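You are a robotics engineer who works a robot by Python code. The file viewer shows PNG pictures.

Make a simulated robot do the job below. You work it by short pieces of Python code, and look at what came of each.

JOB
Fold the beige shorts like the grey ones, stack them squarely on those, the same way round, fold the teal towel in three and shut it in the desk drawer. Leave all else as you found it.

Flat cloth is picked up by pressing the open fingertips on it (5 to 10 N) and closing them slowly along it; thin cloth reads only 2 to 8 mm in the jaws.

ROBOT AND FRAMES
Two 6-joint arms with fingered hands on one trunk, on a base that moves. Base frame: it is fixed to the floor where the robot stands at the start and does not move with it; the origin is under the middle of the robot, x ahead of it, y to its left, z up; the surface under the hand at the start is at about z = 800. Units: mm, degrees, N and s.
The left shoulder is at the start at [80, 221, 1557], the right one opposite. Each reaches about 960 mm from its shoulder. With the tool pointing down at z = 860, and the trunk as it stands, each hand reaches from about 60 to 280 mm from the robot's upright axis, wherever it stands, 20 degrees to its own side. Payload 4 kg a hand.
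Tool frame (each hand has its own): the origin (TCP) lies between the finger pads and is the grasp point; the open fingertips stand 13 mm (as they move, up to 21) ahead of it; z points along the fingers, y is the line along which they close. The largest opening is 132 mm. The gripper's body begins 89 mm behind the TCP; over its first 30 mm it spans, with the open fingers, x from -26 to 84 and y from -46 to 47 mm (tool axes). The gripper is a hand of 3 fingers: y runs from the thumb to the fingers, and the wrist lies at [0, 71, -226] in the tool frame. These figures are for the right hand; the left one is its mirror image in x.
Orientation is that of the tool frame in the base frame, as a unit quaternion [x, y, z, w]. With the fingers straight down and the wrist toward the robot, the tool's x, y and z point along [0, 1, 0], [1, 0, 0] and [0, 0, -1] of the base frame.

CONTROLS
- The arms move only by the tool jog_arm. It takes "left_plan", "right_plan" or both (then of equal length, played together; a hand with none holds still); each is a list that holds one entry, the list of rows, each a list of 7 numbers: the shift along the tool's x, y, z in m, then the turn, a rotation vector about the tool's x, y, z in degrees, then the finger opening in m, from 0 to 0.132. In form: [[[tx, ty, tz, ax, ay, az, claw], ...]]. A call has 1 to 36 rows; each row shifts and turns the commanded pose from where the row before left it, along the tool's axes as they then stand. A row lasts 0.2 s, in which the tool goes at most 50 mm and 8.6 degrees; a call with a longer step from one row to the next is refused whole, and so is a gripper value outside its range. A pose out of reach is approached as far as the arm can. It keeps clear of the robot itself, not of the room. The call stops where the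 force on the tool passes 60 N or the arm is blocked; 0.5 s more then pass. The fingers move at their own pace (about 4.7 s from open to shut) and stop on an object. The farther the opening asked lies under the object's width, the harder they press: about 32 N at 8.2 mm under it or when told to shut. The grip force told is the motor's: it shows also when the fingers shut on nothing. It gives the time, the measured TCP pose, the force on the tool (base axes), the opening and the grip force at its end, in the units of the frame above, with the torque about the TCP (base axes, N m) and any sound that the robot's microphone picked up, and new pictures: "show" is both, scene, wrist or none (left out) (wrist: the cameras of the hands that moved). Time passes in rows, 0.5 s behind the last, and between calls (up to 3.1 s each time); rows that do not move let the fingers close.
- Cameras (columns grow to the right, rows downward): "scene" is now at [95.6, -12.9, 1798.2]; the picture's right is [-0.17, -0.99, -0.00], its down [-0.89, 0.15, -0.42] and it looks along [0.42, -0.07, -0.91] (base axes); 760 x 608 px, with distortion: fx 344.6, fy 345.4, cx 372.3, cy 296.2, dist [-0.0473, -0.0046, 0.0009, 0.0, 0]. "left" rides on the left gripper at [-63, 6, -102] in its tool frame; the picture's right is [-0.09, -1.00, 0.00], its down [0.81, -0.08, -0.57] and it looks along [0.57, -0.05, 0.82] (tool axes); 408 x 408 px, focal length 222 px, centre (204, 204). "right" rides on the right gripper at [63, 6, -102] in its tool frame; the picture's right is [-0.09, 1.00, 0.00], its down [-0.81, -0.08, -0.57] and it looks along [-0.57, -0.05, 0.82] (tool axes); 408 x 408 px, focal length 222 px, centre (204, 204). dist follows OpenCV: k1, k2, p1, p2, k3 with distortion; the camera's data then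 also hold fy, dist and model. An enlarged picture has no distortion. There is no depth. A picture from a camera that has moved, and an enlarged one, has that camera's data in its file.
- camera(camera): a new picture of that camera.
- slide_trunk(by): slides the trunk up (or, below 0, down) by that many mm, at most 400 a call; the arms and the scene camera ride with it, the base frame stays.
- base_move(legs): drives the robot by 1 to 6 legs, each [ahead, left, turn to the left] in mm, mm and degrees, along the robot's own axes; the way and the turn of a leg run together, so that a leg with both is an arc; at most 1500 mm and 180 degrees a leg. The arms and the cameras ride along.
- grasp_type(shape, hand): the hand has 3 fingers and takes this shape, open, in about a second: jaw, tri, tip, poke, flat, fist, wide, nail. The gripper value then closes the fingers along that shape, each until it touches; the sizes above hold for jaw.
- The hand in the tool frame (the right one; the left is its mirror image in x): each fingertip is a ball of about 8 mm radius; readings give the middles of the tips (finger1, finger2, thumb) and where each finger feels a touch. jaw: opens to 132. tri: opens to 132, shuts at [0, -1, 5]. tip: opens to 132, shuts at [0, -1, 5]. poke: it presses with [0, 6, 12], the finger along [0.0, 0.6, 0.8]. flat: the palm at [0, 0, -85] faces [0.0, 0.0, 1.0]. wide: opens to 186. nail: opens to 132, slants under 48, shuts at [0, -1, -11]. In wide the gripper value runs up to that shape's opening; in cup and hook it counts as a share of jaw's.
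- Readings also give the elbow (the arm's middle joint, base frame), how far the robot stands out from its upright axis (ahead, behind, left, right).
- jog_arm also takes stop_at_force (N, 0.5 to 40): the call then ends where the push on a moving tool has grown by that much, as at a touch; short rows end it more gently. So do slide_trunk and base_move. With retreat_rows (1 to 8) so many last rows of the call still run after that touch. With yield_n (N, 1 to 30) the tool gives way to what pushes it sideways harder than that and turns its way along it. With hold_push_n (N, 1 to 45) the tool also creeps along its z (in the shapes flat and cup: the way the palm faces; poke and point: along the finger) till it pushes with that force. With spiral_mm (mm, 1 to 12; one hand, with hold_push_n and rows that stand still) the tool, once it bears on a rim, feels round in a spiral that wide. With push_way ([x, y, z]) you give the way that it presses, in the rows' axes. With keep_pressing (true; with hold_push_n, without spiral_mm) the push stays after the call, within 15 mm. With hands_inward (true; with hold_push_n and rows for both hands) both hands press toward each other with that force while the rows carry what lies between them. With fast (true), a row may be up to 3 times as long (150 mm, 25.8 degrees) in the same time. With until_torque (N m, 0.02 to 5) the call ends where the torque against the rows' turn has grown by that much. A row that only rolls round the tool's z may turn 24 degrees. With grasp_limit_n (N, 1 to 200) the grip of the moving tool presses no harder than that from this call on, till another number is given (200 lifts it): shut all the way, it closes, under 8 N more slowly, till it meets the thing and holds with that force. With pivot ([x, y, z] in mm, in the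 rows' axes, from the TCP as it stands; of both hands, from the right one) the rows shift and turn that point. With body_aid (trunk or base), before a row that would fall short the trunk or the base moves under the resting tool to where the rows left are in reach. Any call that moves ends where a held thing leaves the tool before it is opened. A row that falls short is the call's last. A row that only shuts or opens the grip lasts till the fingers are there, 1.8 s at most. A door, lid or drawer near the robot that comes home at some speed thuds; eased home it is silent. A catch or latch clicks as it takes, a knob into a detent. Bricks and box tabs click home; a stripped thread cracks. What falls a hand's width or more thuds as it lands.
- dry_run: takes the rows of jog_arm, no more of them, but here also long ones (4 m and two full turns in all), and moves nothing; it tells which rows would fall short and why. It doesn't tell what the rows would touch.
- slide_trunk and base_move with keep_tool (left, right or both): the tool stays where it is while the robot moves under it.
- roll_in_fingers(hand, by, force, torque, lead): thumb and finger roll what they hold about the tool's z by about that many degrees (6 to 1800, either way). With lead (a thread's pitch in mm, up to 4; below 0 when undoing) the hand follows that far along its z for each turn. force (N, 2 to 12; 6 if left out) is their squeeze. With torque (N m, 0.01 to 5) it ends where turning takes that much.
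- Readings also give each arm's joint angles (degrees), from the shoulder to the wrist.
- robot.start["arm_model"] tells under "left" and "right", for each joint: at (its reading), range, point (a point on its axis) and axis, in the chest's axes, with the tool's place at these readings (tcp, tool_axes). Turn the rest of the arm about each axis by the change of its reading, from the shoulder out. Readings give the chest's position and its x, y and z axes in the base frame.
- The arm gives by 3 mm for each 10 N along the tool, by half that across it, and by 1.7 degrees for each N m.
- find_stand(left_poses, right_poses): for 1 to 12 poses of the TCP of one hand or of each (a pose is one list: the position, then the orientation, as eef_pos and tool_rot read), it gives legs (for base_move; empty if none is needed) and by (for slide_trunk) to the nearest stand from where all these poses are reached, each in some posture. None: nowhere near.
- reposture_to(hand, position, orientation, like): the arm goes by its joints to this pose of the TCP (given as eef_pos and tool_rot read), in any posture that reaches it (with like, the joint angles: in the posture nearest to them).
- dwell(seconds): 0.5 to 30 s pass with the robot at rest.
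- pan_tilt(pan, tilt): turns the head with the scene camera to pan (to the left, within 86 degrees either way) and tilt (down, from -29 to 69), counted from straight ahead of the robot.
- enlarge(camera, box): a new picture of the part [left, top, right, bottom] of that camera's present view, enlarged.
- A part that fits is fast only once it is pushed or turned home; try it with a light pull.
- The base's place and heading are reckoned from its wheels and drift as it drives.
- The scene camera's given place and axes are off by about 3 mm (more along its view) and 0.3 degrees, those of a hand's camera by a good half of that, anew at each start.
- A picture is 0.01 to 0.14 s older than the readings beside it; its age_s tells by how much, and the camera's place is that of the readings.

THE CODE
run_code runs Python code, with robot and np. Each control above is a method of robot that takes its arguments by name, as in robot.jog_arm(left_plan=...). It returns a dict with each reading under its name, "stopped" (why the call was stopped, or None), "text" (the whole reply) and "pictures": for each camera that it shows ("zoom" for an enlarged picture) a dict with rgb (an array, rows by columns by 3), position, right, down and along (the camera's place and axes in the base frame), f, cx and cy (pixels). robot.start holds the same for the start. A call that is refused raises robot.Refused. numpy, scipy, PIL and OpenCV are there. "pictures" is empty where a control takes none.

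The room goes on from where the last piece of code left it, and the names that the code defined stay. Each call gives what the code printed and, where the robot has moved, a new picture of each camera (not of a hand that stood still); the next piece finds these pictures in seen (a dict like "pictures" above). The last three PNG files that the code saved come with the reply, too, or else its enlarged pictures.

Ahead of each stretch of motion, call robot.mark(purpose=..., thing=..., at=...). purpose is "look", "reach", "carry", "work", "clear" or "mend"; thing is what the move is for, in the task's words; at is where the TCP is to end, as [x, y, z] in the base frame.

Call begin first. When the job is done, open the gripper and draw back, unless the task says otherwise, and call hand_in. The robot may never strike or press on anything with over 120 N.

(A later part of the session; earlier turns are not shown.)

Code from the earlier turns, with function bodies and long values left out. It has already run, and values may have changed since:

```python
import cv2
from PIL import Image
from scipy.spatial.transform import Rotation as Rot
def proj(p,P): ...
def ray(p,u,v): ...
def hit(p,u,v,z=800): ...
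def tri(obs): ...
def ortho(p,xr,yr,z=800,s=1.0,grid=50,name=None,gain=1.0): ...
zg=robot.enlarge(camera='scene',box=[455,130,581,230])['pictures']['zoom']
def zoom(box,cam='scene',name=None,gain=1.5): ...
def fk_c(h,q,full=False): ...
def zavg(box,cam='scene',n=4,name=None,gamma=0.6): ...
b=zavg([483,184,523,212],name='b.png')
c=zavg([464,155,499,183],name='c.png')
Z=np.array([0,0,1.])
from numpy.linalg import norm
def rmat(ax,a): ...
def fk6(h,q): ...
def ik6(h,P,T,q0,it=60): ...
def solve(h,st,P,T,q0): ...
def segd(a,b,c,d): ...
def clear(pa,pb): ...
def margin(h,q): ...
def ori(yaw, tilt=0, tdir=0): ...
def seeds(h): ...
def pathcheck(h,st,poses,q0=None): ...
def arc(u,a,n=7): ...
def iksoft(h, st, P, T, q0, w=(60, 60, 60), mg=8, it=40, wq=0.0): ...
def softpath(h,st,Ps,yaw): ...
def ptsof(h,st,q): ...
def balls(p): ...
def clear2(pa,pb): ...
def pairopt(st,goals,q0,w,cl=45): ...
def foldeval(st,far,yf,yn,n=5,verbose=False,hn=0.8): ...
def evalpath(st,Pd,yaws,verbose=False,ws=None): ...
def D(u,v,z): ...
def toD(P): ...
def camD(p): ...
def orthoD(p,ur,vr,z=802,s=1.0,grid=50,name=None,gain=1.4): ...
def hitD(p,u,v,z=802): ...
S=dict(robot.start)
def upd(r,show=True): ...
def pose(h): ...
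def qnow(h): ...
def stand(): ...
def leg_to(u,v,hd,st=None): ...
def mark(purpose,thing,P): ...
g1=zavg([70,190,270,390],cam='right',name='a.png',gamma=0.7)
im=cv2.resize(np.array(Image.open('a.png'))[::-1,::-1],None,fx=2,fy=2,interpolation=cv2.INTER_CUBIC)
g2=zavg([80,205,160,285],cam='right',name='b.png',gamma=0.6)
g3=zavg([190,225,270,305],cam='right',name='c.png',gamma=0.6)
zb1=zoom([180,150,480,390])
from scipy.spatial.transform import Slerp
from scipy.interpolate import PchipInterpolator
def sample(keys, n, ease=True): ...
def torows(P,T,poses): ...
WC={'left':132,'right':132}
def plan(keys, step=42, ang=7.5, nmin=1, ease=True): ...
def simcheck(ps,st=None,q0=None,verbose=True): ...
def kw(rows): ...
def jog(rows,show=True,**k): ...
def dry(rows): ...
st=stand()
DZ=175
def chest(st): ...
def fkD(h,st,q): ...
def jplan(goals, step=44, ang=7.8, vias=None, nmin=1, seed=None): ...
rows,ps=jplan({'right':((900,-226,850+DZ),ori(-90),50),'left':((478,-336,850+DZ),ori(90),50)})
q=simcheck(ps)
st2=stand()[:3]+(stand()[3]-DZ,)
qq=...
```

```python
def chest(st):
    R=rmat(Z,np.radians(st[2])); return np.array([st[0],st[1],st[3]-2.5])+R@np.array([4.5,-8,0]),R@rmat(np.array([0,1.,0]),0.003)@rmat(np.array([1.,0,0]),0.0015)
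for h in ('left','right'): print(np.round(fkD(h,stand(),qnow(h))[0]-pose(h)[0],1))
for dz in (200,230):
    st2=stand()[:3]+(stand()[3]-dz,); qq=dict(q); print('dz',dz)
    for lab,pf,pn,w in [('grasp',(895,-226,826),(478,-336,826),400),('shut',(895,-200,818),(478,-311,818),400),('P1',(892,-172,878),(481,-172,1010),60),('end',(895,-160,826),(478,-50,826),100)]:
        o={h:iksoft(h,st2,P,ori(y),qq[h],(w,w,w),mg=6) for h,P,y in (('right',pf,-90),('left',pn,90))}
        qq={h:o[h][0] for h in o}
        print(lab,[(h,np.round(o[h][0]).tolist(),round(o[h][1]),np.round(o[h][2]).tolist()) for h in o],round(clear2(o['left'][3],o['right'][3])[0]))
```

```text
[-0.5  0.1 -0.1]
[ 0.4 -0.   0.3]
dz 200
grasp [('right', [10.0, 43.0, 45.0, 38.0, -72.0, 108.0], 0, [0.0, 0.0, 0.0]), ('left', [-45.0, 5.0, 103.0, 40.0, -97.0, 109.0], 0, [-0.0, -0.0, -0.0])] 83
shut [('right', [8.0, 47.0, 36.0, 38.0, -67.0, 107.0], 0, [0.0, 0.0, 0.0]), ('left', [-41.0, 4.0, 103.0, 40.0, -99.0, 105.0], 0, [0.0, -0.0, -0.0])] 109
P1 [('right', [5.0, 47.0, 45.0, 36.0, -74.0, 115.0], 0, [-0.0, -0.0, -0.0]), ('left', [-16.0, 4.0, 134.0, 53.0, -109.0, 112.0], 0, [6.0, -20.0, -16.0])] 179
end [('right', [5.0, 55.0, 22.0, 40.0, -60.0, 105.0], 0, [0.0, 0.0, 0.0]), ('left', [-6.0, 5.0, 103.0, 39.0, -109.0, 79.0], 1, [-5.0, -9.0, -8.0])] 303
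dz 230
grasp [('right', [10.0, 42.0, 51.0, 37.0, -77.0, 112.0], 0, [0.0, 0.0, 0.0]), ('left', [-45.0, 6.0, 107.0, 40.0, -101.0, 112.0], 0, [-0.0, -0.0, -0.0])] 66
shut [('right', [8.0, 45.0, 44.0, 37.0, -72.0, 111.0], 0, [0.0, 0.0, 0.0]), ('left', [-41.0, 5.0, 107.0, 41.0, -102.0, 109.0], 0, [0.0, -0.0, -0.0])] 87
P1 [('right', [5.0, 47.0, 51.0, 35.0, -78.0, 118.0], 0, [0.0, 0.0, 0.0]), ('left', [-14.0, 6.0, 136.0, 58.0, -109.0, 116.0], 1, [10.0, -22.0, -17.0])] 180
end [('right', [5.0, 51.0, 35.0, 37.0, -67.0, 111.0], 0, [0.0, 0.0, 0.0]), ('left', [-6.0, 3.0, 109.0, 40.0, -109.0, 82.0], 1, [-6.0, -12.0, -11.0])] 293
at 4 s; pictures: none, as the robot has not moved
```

```python
DZ=205
rows,ps=jplan({'right':((896,-227,852+DZ),ori(-90),50),'left':((478,-337,852+DZ),ori(90),50)})
q=simcheck(ps); t=robot.dry_run(**kw(rows))['text']; print(t)
if 'every row is in reach' in t:
    mark('reach','beige shorts',(896,-227,852))
    r=jog(rows)
    if not r['stopped']:
        dz=min(pose('left')[0][2],pose('right')[0][2])-852
        r=upd(robot.slide_trunk(by=-float(dz)))
        print(S['left_fingertips'],S['right_fingertips'])
```

```text
right range [ 817. -544.  919.] [ 938. -227. 1057.]
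left range [ 478. -337.  979.] [ 625. -185. 1057.]
n 22 err [0, 0, 0, 0, 0, 0, 0, 0, 0, 0, 0, 0, 0, 0, 0, 0, 0, 0, 0, 0, 0, 0] 
 minmargin 0 clear 66 max u 973 {'left': array([ -45.,    6.,  107.,   40., -101.,  112.]), 'right': array([ 10.,  42.,  51.,  37., -77., 112.])}
every row is in reach
left fingertips at the last pose, as now bent (base frame): [[516.0, -200.0, 1053.0], [492.0, -203.0, 1053.0], [522.0, -350.0, 1054.0]]
right fingertips at the last pose, as now bent (base frame): [[936.0, -187.0, 1054.0], [912.0, -190.0, 1054.0], [905.0, -40.0, 1055.0]]
t 9.3 stopped None stand [ 136.2 -418.3   34.8 1557. ]
  left [ 475.2 -335.7 1058.5] F [-0.5  0.3  0.8] w 49.4 g 0.1 q [-44.9, 5.2, 0.0, 107.6, 40.2, -101.1, 112.1]
  right [ 893.7 -226.5 1058.7] F [-0.6 -0.4  0.5] w 49.4 g 0.0 q [9.9, 41.3, 0.0, 52.7, 36.6, -77.6, 111.6]
t 12.2 stopped None stand [ 136.2 -418.3   34.8 1350.5]
  left [ 475.6 -335.9  853.1] F [0.3 0.8 0.9] w 49.4 g 0.1 q [-44.9, 5.4, 0.0, 107.6, 40.2, -101.2, 112.1]
  right [ 893.3 -226.8  853.5] F [-0.5 -0.2  1.2] w 49.4 g 0.1 q [9.9, 41.3, 0.0, 53.0, 36.6, -77.8, 111.7]
[[-12.1, 33.2, 5.2], [12.2, 32.3, 4.7], [-0.1, -33.8, 4.0]] [[12.3, 32.2, 5.0], [-11.6, 32.0, 5.4], [0.2, -33.9, 3.6]]
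at 12 s; pictures: scene, right, left
```

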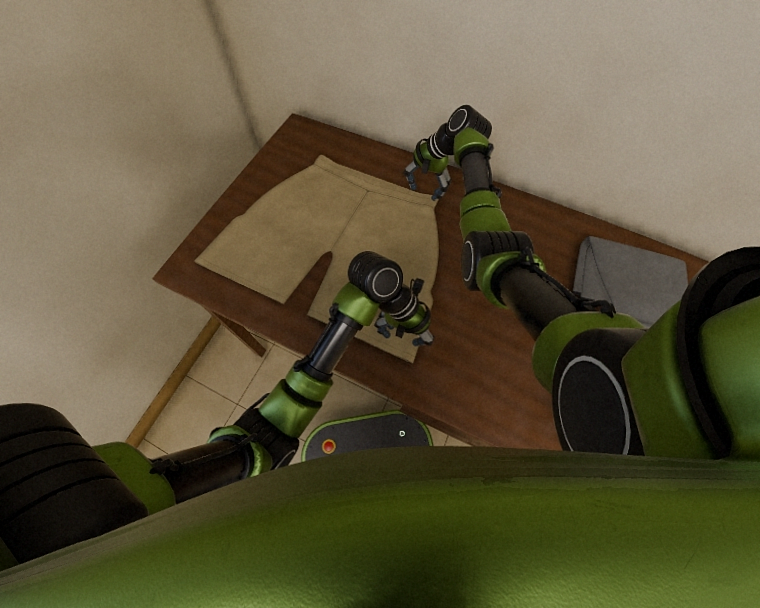

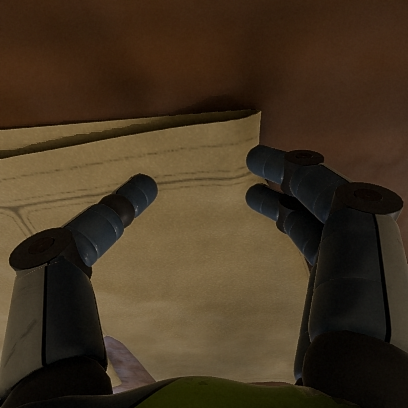

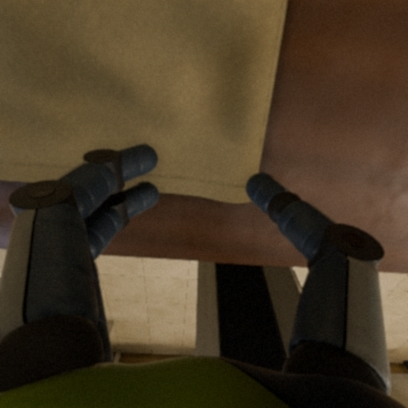

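```python
def tips(h):
    P,T=pose(h); return np.array([P+T@np.array(t) for t in S[h+'_fingertips']])
def handview(h,z=806,r=110,s=2.0,gain=1.8,pic=None):
    P,T=pose(h); ur=(P[0]-r,P[0]+r);vr=(P[1]-r,P[1]+r)
    im=orthoD(pic or robot.camera(camera=h)['pictures'][h],ur,vr,z=z,s=s,grid=25,gain=gain)
    for t in tips(h): cv2.circle(im,(int((vr[1]-t[1])*s),int((ur[1]-t[0])*s)),int(8*s),(255,0,0),1)
    return im
Image.fromarray(np.hstack([handview('left'),handview('right')])).save('a.png')
P2=dict(seen)
zb2=zoom([180,130,480,370])
orthoD(zb2,(330,1100),(-480,380),z=806,s=1.2,name='b.png',gain=1.6)
X,e=tri([(P2['right'],261,111),(zb1,*proj(zb1,D(925,-263,802)))]);print(toD(X),e)
```

```text
[ 920.85180991 -264.60567478  808.46640045] [array([-1.6,  0.6]), array([ 0.7, -0. ])]
at 12 s; pictures: a.png, b.png
```

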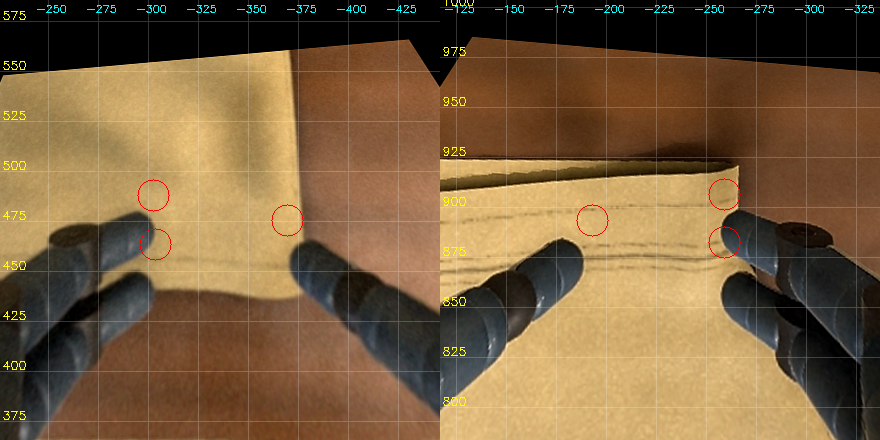

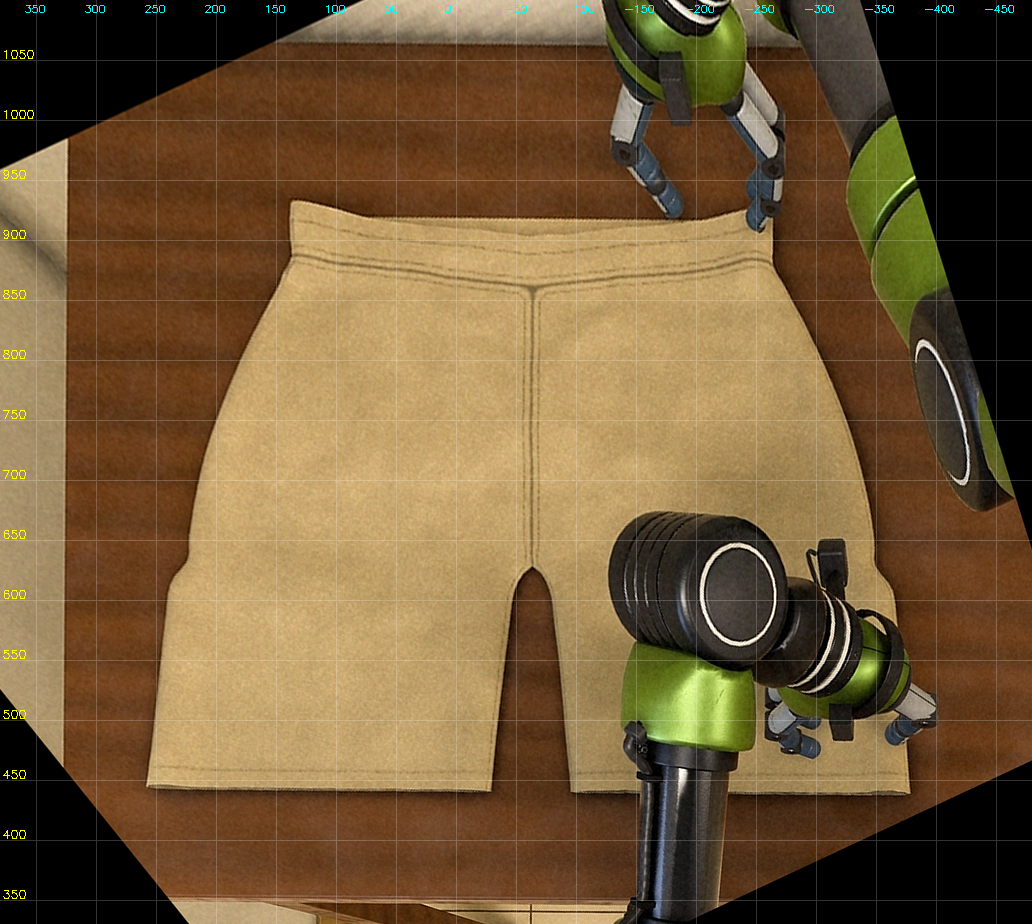

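```python
mark('reach','beige shorts',(893,-227,818))
rows={h:[[0,0,0.008,0,0,0,0.05]]*3+[[0,0,0,0,0,0,0.05]]*7 for h in ('left','right')}
r=jog(rows,hold_push_n=7); print(r['text'])
```

```text
t 14.8 stopped None stand [ 136.1 -418.3   34.8 1350.7]
  left [ 474.8 -335.8  816. ] F [-0.7 -0.   7.1] w 50.2 g 0.0 q [-45.0, 4.0, 0.0, 102.9, 39.3, -96.4, 108.3]
  right [ 892.8 -226.8  819.7] F [-0.7 -0.4  1.2] w 49.4 g 0.1 q [9.9, 42.2, 0.0, 45.6, 37.6, -72.7, 107.7]
time_s: 14.8
left_eef_pos: [512.5, -274.9, 816.0]
left_tool_rot: [-0.06, 0.998, 0.002, 0.002]
left_force: [-0.7, -0.1, 7.1]
left_mean force: [-0.62, 0.03, 4.21]
left_torque: [0.24, 0.12, 0.04]
left_width: 50.2
left_grip_force: 0.0
left_shape: jaw
left_fingertips: [[-12.1, 33.2, 5.2], [12.2, 32.3, 4.7], [-0.1, -33.8, 4.0]]
left_joint angles: [-45.0, 4.0, 0.0, 102.9, 39.3, -96.4, 108.3]
left_elbow: [163.0, -187.0, 979.0]
right_eef_pos: [913.9, -115.3, 819.7]
right_tool_rot: [0.998, 0.065, 0.001, 0.001]
right_force: [-0.6, -0.5, 1.2]
right_mean force: [-0.06, 0.0, 0.7]
right_torque: [0.04, -0.11, -0.01]
right_width: 49.4
right_grip_force: 0.1
right_shape: jaw
right_fingertips: [[12.3, 32.2, 5.0], [-11.6, 32.0, 5.4], [0.2, -33.9, 3.6]]
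right_joint angles: [9.9, 42.2, 0.0, 45.6, 37.6, -72.7, 107.7]
right_elbow: [631.0, -365.0, 1098.0]
left joints allow a turn about the tool's z of: [30.0, -60.0]
right joints allow a turn about the tool's z of: [50.0, -20.0]
trunk travel left (down, up): [-603.0, 237.0]
robot x, y, heading: [186.5, -398.4, 41.9]
stands out: [810.0, 290.0, 320.0, 390.0]
chest position: [189.4, -400.3, 1350.7]
chest axes: [[0.7461, 0.6658, -0.0022], [-0.6658, 0.7461, 0.0007], [0.0021, 0.001, 1.0]]
head pan, tilt: [-9.6, 64.7]
at 15 s; pictures: scene, right, left
```

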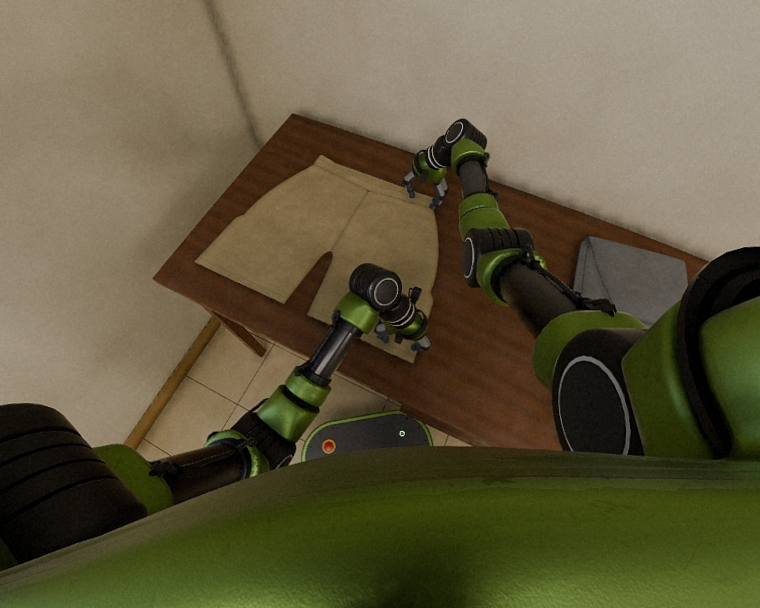

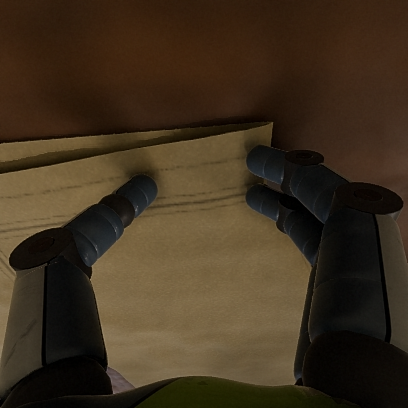

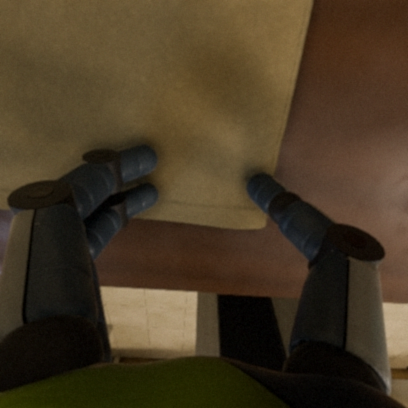

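```python
def pinchrows(w0,sg,pre=0,post=4,dw=4.5,wend=7):
    rows=[[0,0,0,0,0,0,w0/1000]]*pre; w=w0
    while w>0:
        wn=w-dw if w-dw>11 else 0
        d=(w-max(wn,wend))/2
        if wn==0: rows+=[[0,sg*d/2000,0,0,0,0,0]]*2
        else: rows.append([0,sg*d/1000,0,0,0,0,wn/1000])
        w=wn
    return rows+[[0,0,0,0,0,0,0]]*post
mark('reach','beige shorts',(893,-205,816))
r=jog({'left':pinchrows(50,1,pre=5),'right':pinchrows(50,-1,pre=5)},hold_push_n=7)
print(S['left_fingertips'],S['right_fingertips'])
print([l for l in r['text'].split('\n') if 'touch' in l or 'mean' in l])
```

```text
t 18.8 stopped None stand [ 136.2 -418.4   34.8 1350.8]
  left [ 475.  -315.1  811.7] F [ 0.6 -0.6  8.2] w 5.7 g 32.1 q [-41.8, 3.5, 0.0, 102.7, 40.2, -97.7, 105.4]
  right [ 893.4 -205.3  813.9] F [-0.1 -2.7  7.5] w 15.6 g 32.1 q [8.1, 45.7, 0.0, 38.1, 38.0, -68.3, 106.6]
[[-12.0, 1.5, 0.9], [12.3, 3.0, 1.3], [-0.8, -1.5, -2.5]] [[12.1, 9.5, 2.5], [-11.8, 9.9, 2.4], [0.5, -5.3, -1.6]]
['left_mean force: [0.83, -0.84, 5.46]', 'right_mean force: [0.15, -2.65, 6.62]']
at 19 s; pictures: scene, right, left
```

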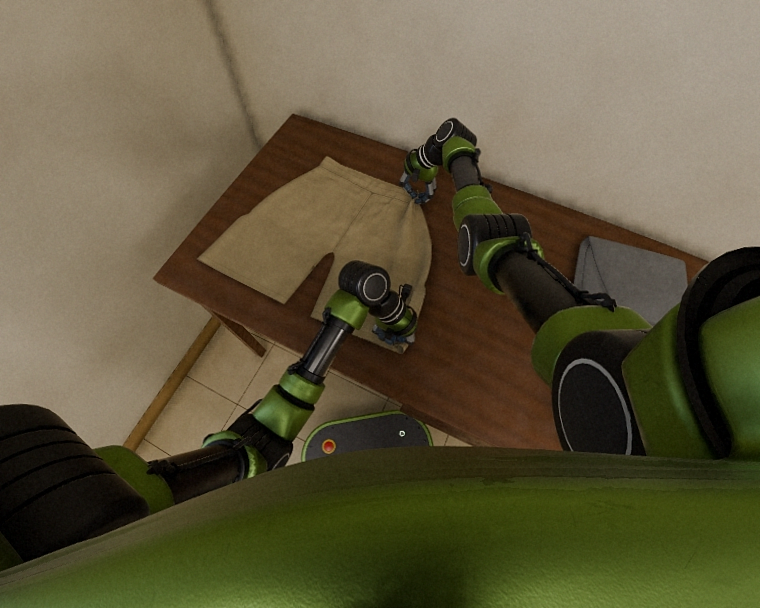

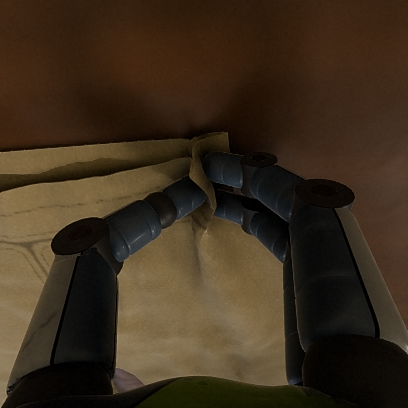

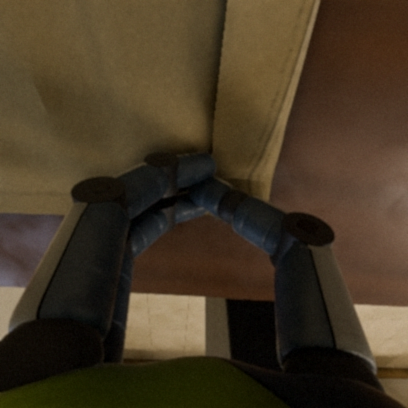

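```python
a=zavg([140,110,290,260],cam='left',name='a.png',gamma=0.6); a2=zavg([140,110,290,260],cam='right',name='b.png',gamma=0.6)
a3=zavg([365,300,435,370],name='c.png',gamma=0.6)
Image.fromarray(np.hstack([cv2.resize(np.array(Image.open(n)),(612,612)) for n in ('a.png','b.png')])).save('d.png')
Image.open('c.png').save('c.png')
orthoD(zoom([180,130,480,370]),(330,1100),(-480,380),z=806,s=1.2,name='b.png',gain=1.6)
```

```text
at 19 s; pictures: d.png, c.png, b.png
```

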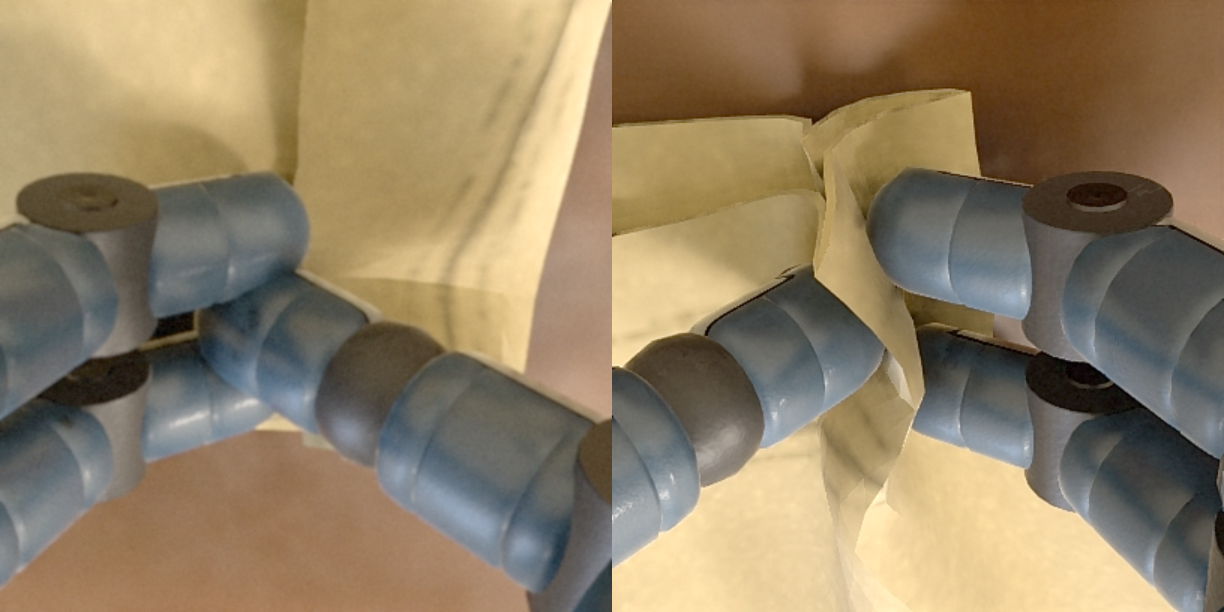

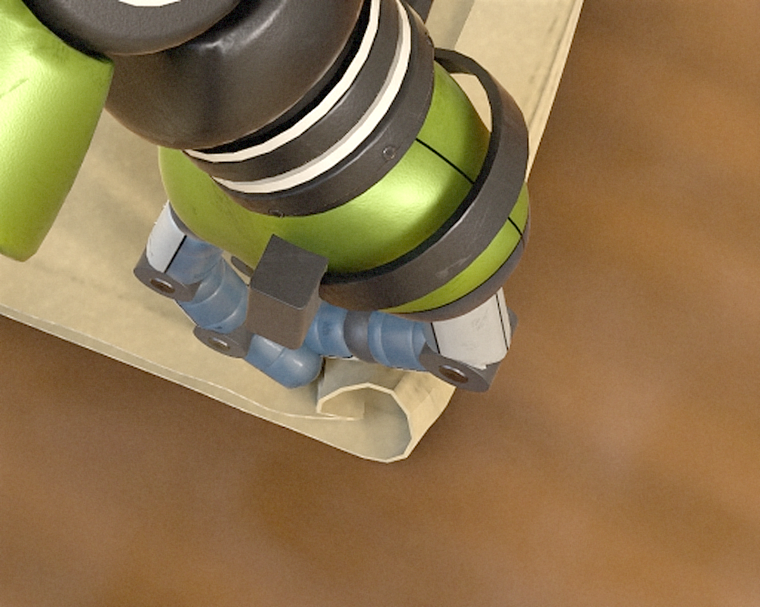

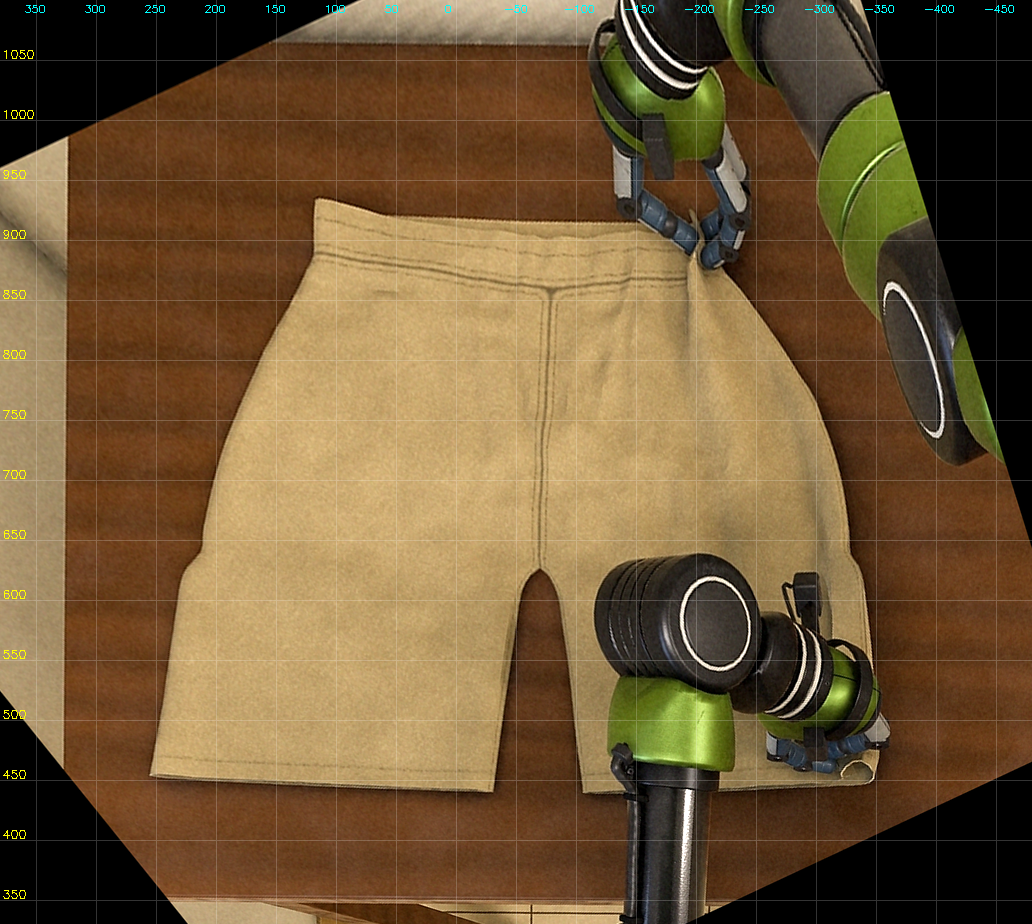

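```python
mark('work','beige shorts',(475,-305,840))
rows,ps=plan({'left':[((475,-306,840),None,0)],'right':[((893,-201,830),None,0)]},step=10)
r=jog(rows)
print(S['left_fingertips'],S['right_fingertips'])
a3=zavg([345,280,445,370],name='c.png',gamma=0.6)
```

```text
t 19.9 stopped stopped in row 4 (left hand): the held thing left the tool; the commanded pose is now the measured one stand [ 136.1 -418.3   34.9 1350.6]
  left [ 475.4 -306.7  832.7] F [-0.7 -0.4 -0.3] w 0.0 g 3.0 q [-40.8, 4.0, 0.0, 105.8, 40.7, -101.2, 107.0]
  right [ 892.6 -201.6  824.7] F [ 0.5 -0.4  0.1] w 13.9 g 32.5 q [7.8, 44.8, 0.0, 41.7, 37.4, -70.4, 108.6]
[[-11.3, 2.3, 5.2], [11.3, 2.7, 4.5], [0.4, -0.4, 1.5]] [[12.1, 9.5, 2.5], [-12.0, 8.8, 1.3], [0.5, -5.3, -1.6]]
at 20 s; pictures: scene, right, left, c.png
```

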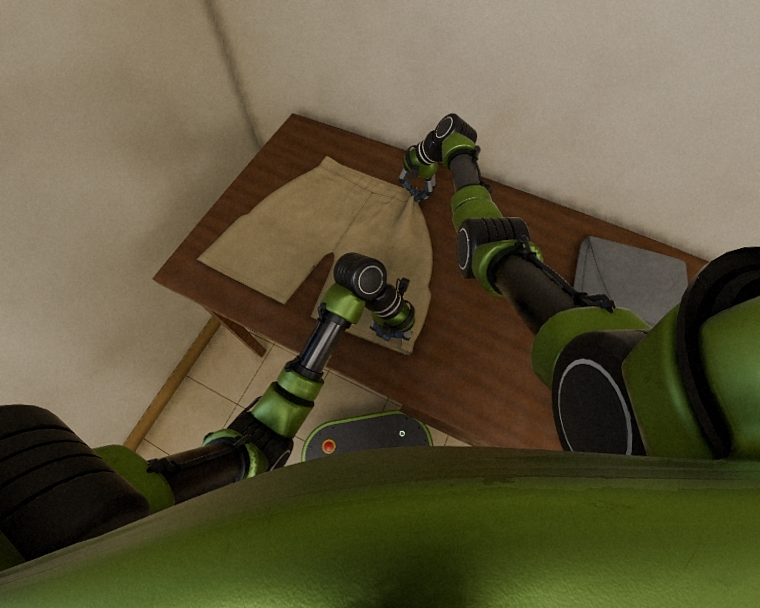

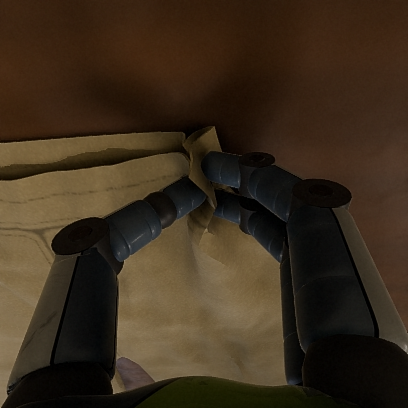

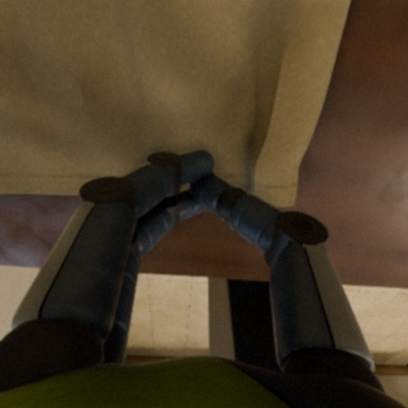

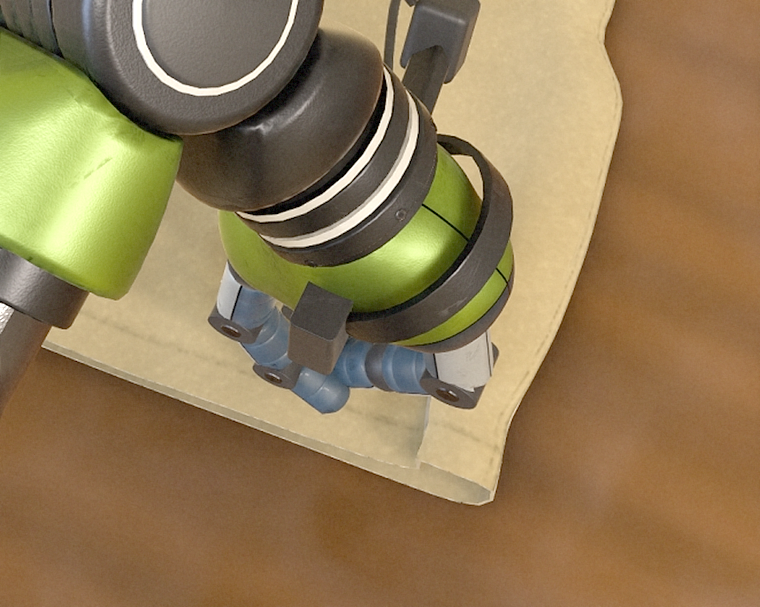

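```python
Image.fromarray(np.hstack([handview('left',z=808),orthoD(a3,(365,585),(-417,-197),z=808,s=2,grid=25,gain=1.8)])).save('a.png')
print(pose('left'))
```

```text
(array([ 475.41372242, -306.65754929,  832.7       ]), array([[-0.9999794 ,  0.00512552,  0.00386449],
       [ 0.00511684,  0.99998437, -0.00225296],
       [-0.00387598, -0.00223314, -0.99998999]]))
at 20 s; pictures: a.png
```

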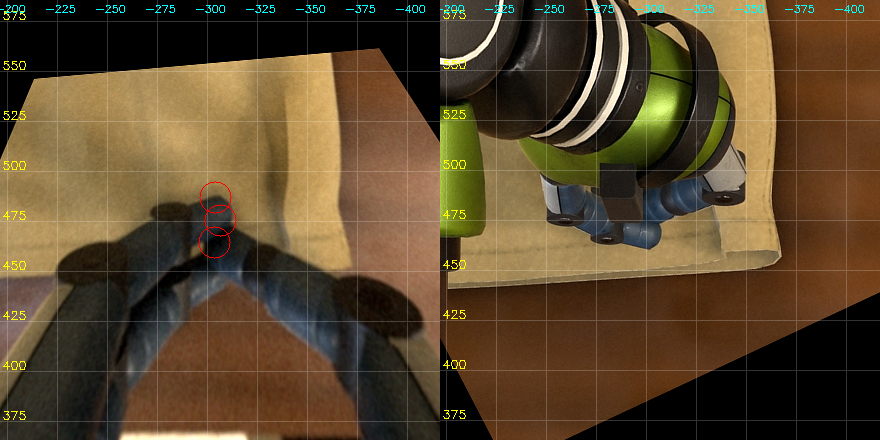

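```python
mark('mend','beige shorts',(484,-335,814))
T=ori(90,3,90)
rows,ps=plan({'left':[((480,-322,836),ori(90,2,90),45),((484,-335,832),T,66)]},nmin=11,ease=False)
r=jog(rows,show=False)
rows={'left':[[0,0,0.006,0,0,0,0.066]]*2+[[0,0,0,0,0,0,0.066]]*7}
r=jog(rows,hold_push_n=7); print(tips('left'))
a3=zavg([345,280,445,370],name='c.png',gamma=0.6,n=2)
```

```text
t 24.7 stopped None stand [ 136.1 -418.3   34.8 1350.7]
  left [ 484.2 -334.5  816.1] F [-2.2  2.5  7. ] w 65.2 g 0.0 q [-45.8, 5.7, 0.0, 101.3, 37.0, -96.7, 109.0]
  right [ 892.3 -201.8  825. ] F [ 0.5 -0.2  0. ] w 11.5 g 32.0 q [7.8, 44.8, 0.0, 41.6, 37.5, -70.3, 108.6]
[[ 495.32706277 -293.36882399  813.05144823]
 [ 471.62628862 -293.30078045  813.29367713]
 [ 484.50060934 -375.23925172  810.39043886]]
at 25 s; pictures: scene, left, c.png
```

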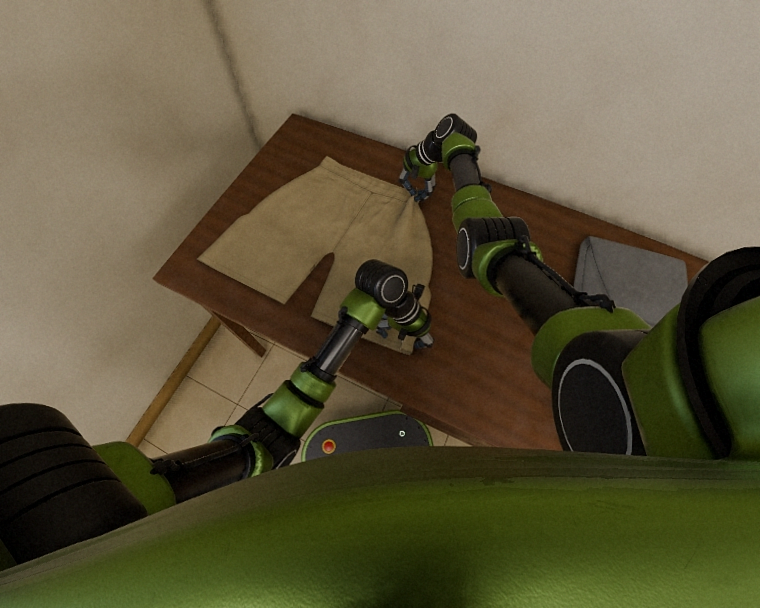

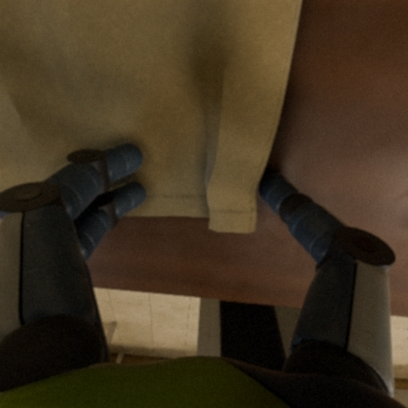

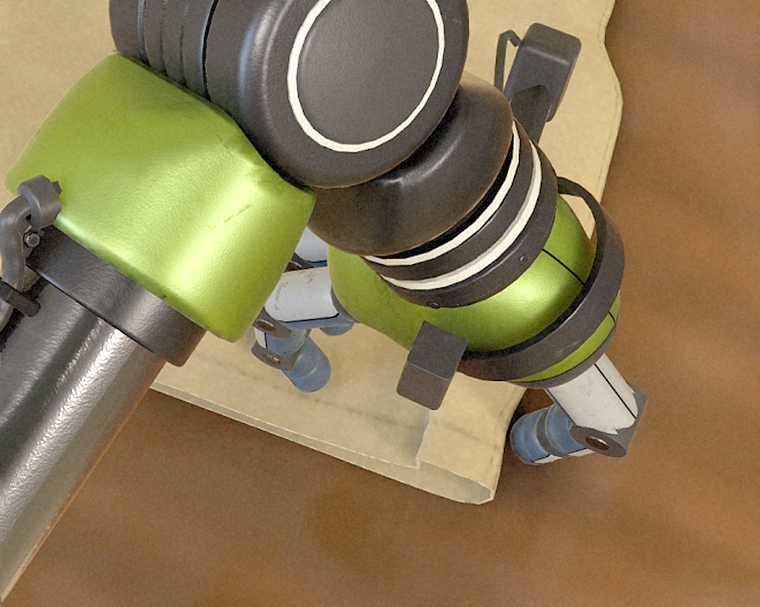

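```python
mark('mend','beige shorts',(484,-306,813))
r=jog({'left':pinchrows(66,1,pre=0,post=3)},hold_push_n=7)
print(S['left_fingertips'],S['right_fingertips'])
a=zavg([140,110,290,260],cam='left',name='a.png',gamma=0.6,n=2)
a3=zavg([355,290,435,370],name='c.png',gamma=0.6,n=2)
```

```text
t 28.3 stopped None stand [ 136.2 -418.3   34.8 1350.7]
  left [ 484.5 -305.9  813.9] F [ 0.6 -2.7  7. ] w 11.2 g 32.0 q [-42.1, 5.1, 0.0, 101.9, 37.1, -98.9, 106.1]
  right [ 892.5 -202.   825. ] F [-0.3 -0.5  0.1] w 11.5 g 32.0 q [7.8, 44.8, 0.0, 41.6, 37.5, -70.3, 108.6]
[[-12.1, 6.4, 1.9], [11.4, 7.0, 2.7], [-1.0, -4.4, -1.3]] [[12.5, 9.0, 3.0], [-12.3, 8.8, 3.1], [0.5, -5.3, -1.6]]
at 28 s; pictures: scene, left, a.png, c.png
```

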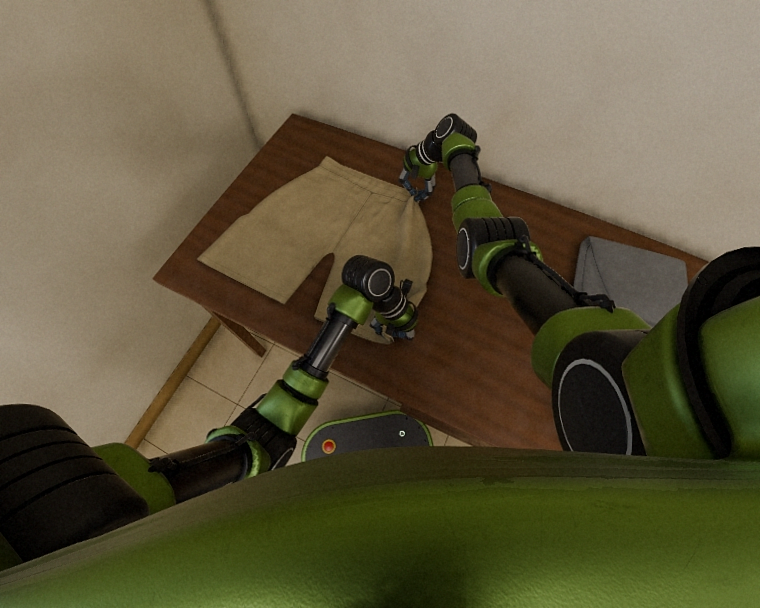

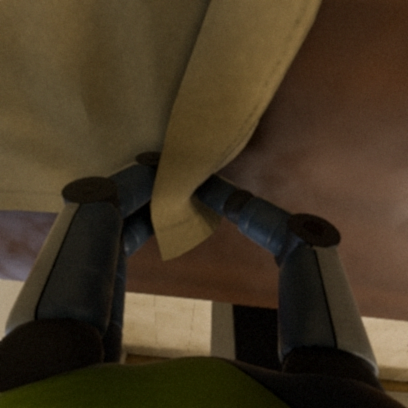

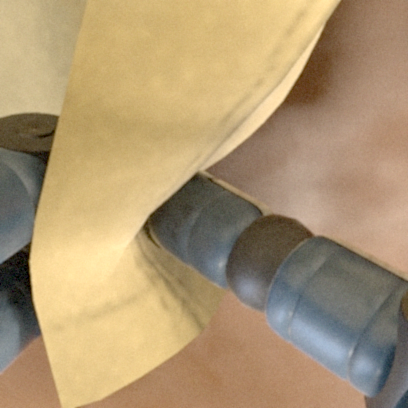

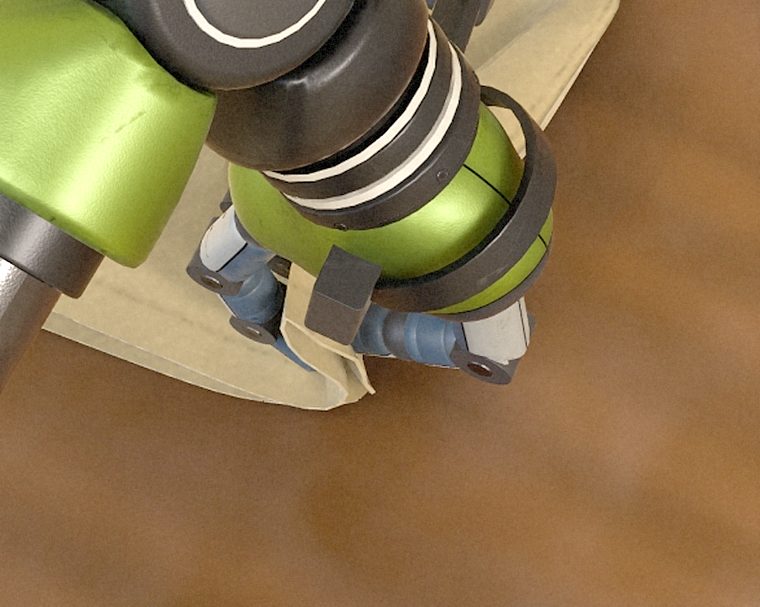

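```python
def softT(h,P,T,w=(60,60,60),mg=7,st=None,q0=None):
    o=iksoft(h,st or stand(),P,T,qnow(h) if q0 is None else q0,w,mg=mg); print(h,'soft',np.round(o[0]),round(o[1],1),np.round(o[2])); return o[4]
Pm=(489,-250,915);Pn=(494,-178,1003)
Tm=softT('left',Pm,ori(90,3,90)); Tn=softT('left',Pn,ori(90))
rows,ps=plan({'left':[(Pm,Tm,0),(Pn,Tn,0)],'right':[((893,-194,853),ori(-90),0),((894,-180,875),ori(-90),0)]},step=28,ang=5)
simcheck(ps); t=robot.dry_run(**kw(rows))['text']; print(t)
if 'every row is in reach' in t:
    mark('work','beige shorts',Pn); r=jog(rows)
```

```text
left soft [ -33.    5.  119.   41. -108.  111.] 0.2 [ 2. -7. -6.]
left soft [ -18.    5.  132.   53. -108.  112.] 0.5 [  6. -20. -16.]
n 11 err [0, 0, 0, 0, 0, 0, 0, 0, 0, 0, 0] 
 minmargin 7 clear 93 max u 969 {'left': array([ -18.,    5.,  132.,   53., -108.,  112.]), 'right': array([  6.,  46.,  47.,  36., -75., 115.])}
every row is in reach
left fingertips at the last pose, as now bent (base frame): [[521.0, -106.0, 1001.0], [500.0, -114.0, 993.0], [513.0, -120.0, 1002.0]]
right fingertips at the last pose, as now bent (base frame): [[922.0, -76.0, 872.0], [899.0, -79.0, 872.0], [909.0, -62.0, 876.0]]
t 31.7 stopped None stand [ 136.1 -418.3   34.8 1350.7]
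  left [ 494.5 -178.   999.8] F [0.9 0.2 0.5] w 10.5 g 32.0 q [-17.8, 5.1, 0.0, 131.1, 52.6, -107.4, 112.1]
  right [ 893.5 -179.3  874.7] F [-0.4 -0.1 -1.3] w 11.4 g 31.8 q [6.1, 46.3, 0.0, 47.2, 35.7, -75.0, 114.5]
at 32 s; pictures: scene, right, left
```

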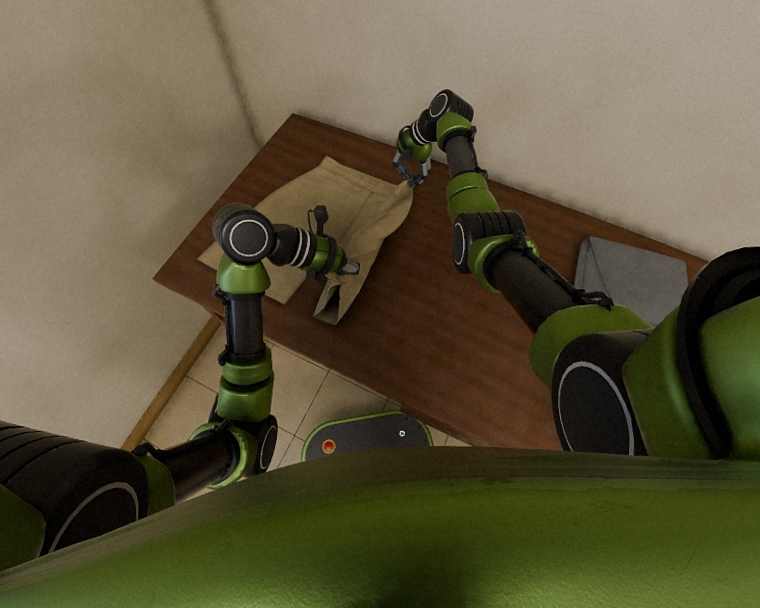

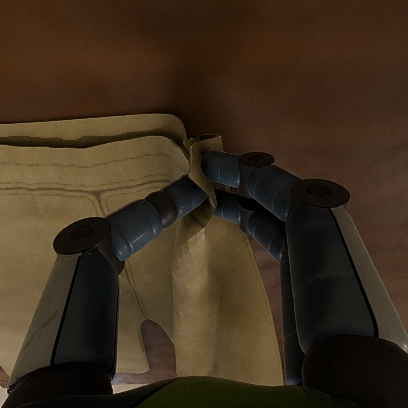

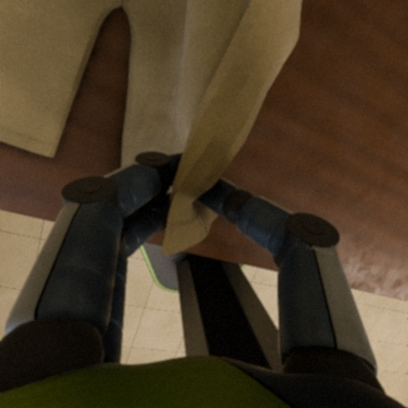

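```python
a3=zavg([270,170,440,340],name='c.png',gamma=0.7,n=2)
orthoD(zoom([180,130,480,370]),(330,1100),(-480,380),z=806,s=1.0,name='b.png',gain=1.6)
```

```text
at 32 s; pictures: c.png, b.png
```

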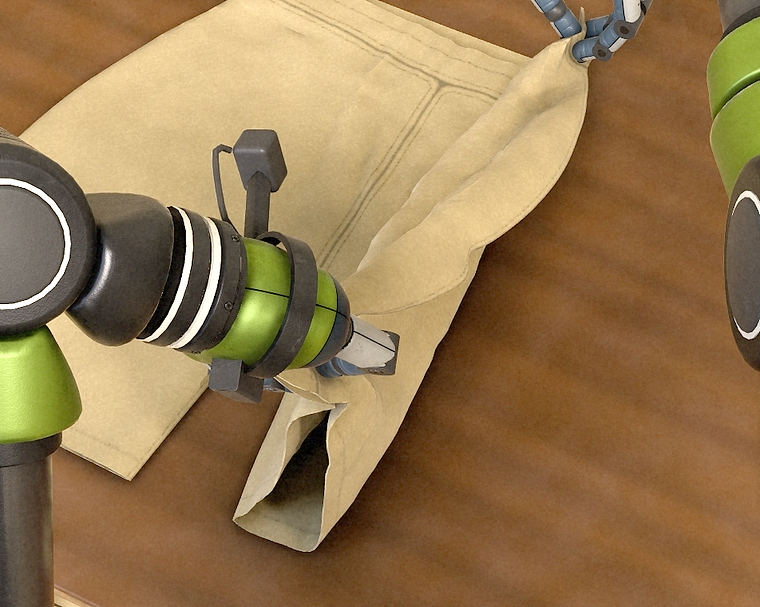

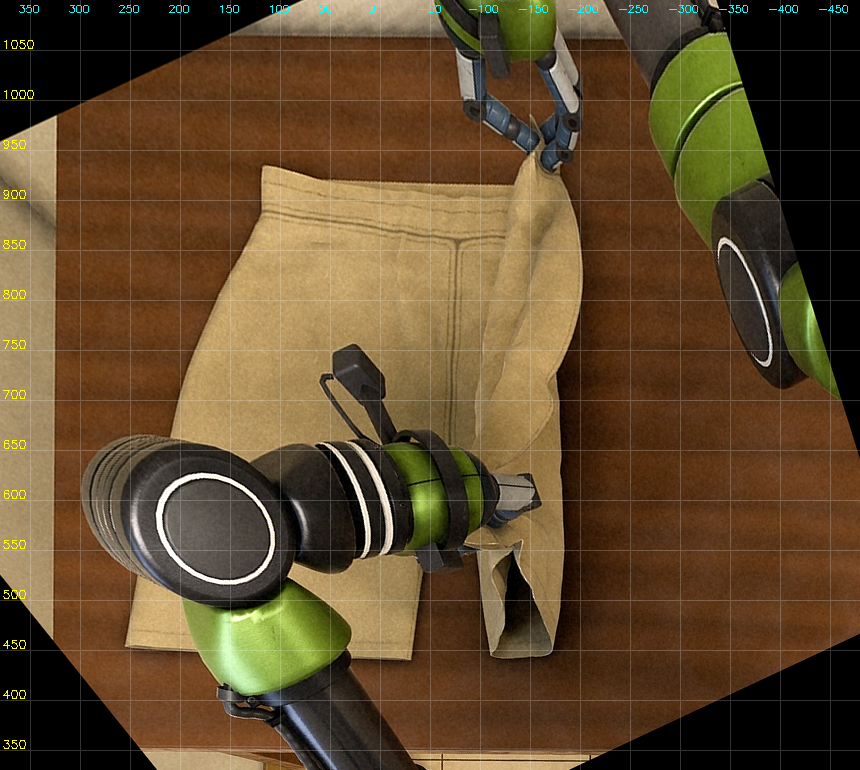

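```python
st=stand(); leg=leg_to(st[0]+3,st[1]+210,st[2]); print(leg)
mark('work','beige shorts',(497,32,1000))
r=upd(robot.base_move(legs=[leg]))
a3=zavg([290,170,520,380],name='c.png',gamma=0.7,n=2)
orthoD(zoom([220,150,520,390]),(330,1100),(-400,380),z=806,s=1.0,name='b.png',gain=1.6)
```

```text
[122.4324584864772, 170.6437608263397, 0.0]
t 34.4 stopped None stand [ 145.2 -219.5   34.6 1350.7]
  left [ 501.3   23.5 1000. ] F [ 0.6 -0.2  0.7] w 10.5 g 32.7 q [-17.9, 4.9, 0.0, 131.4, 52.4, -107.4, 111.9]
  right [901.1  21.7 874.7] F [-0.5 -0.   0. ] w 11.4 g 31.9 q [6.1, 46.3, 0.0, 47.3, 35.7, -75.0, 114.5]
at 35 s; pictures: scene, right, left, c.png, b.png
```

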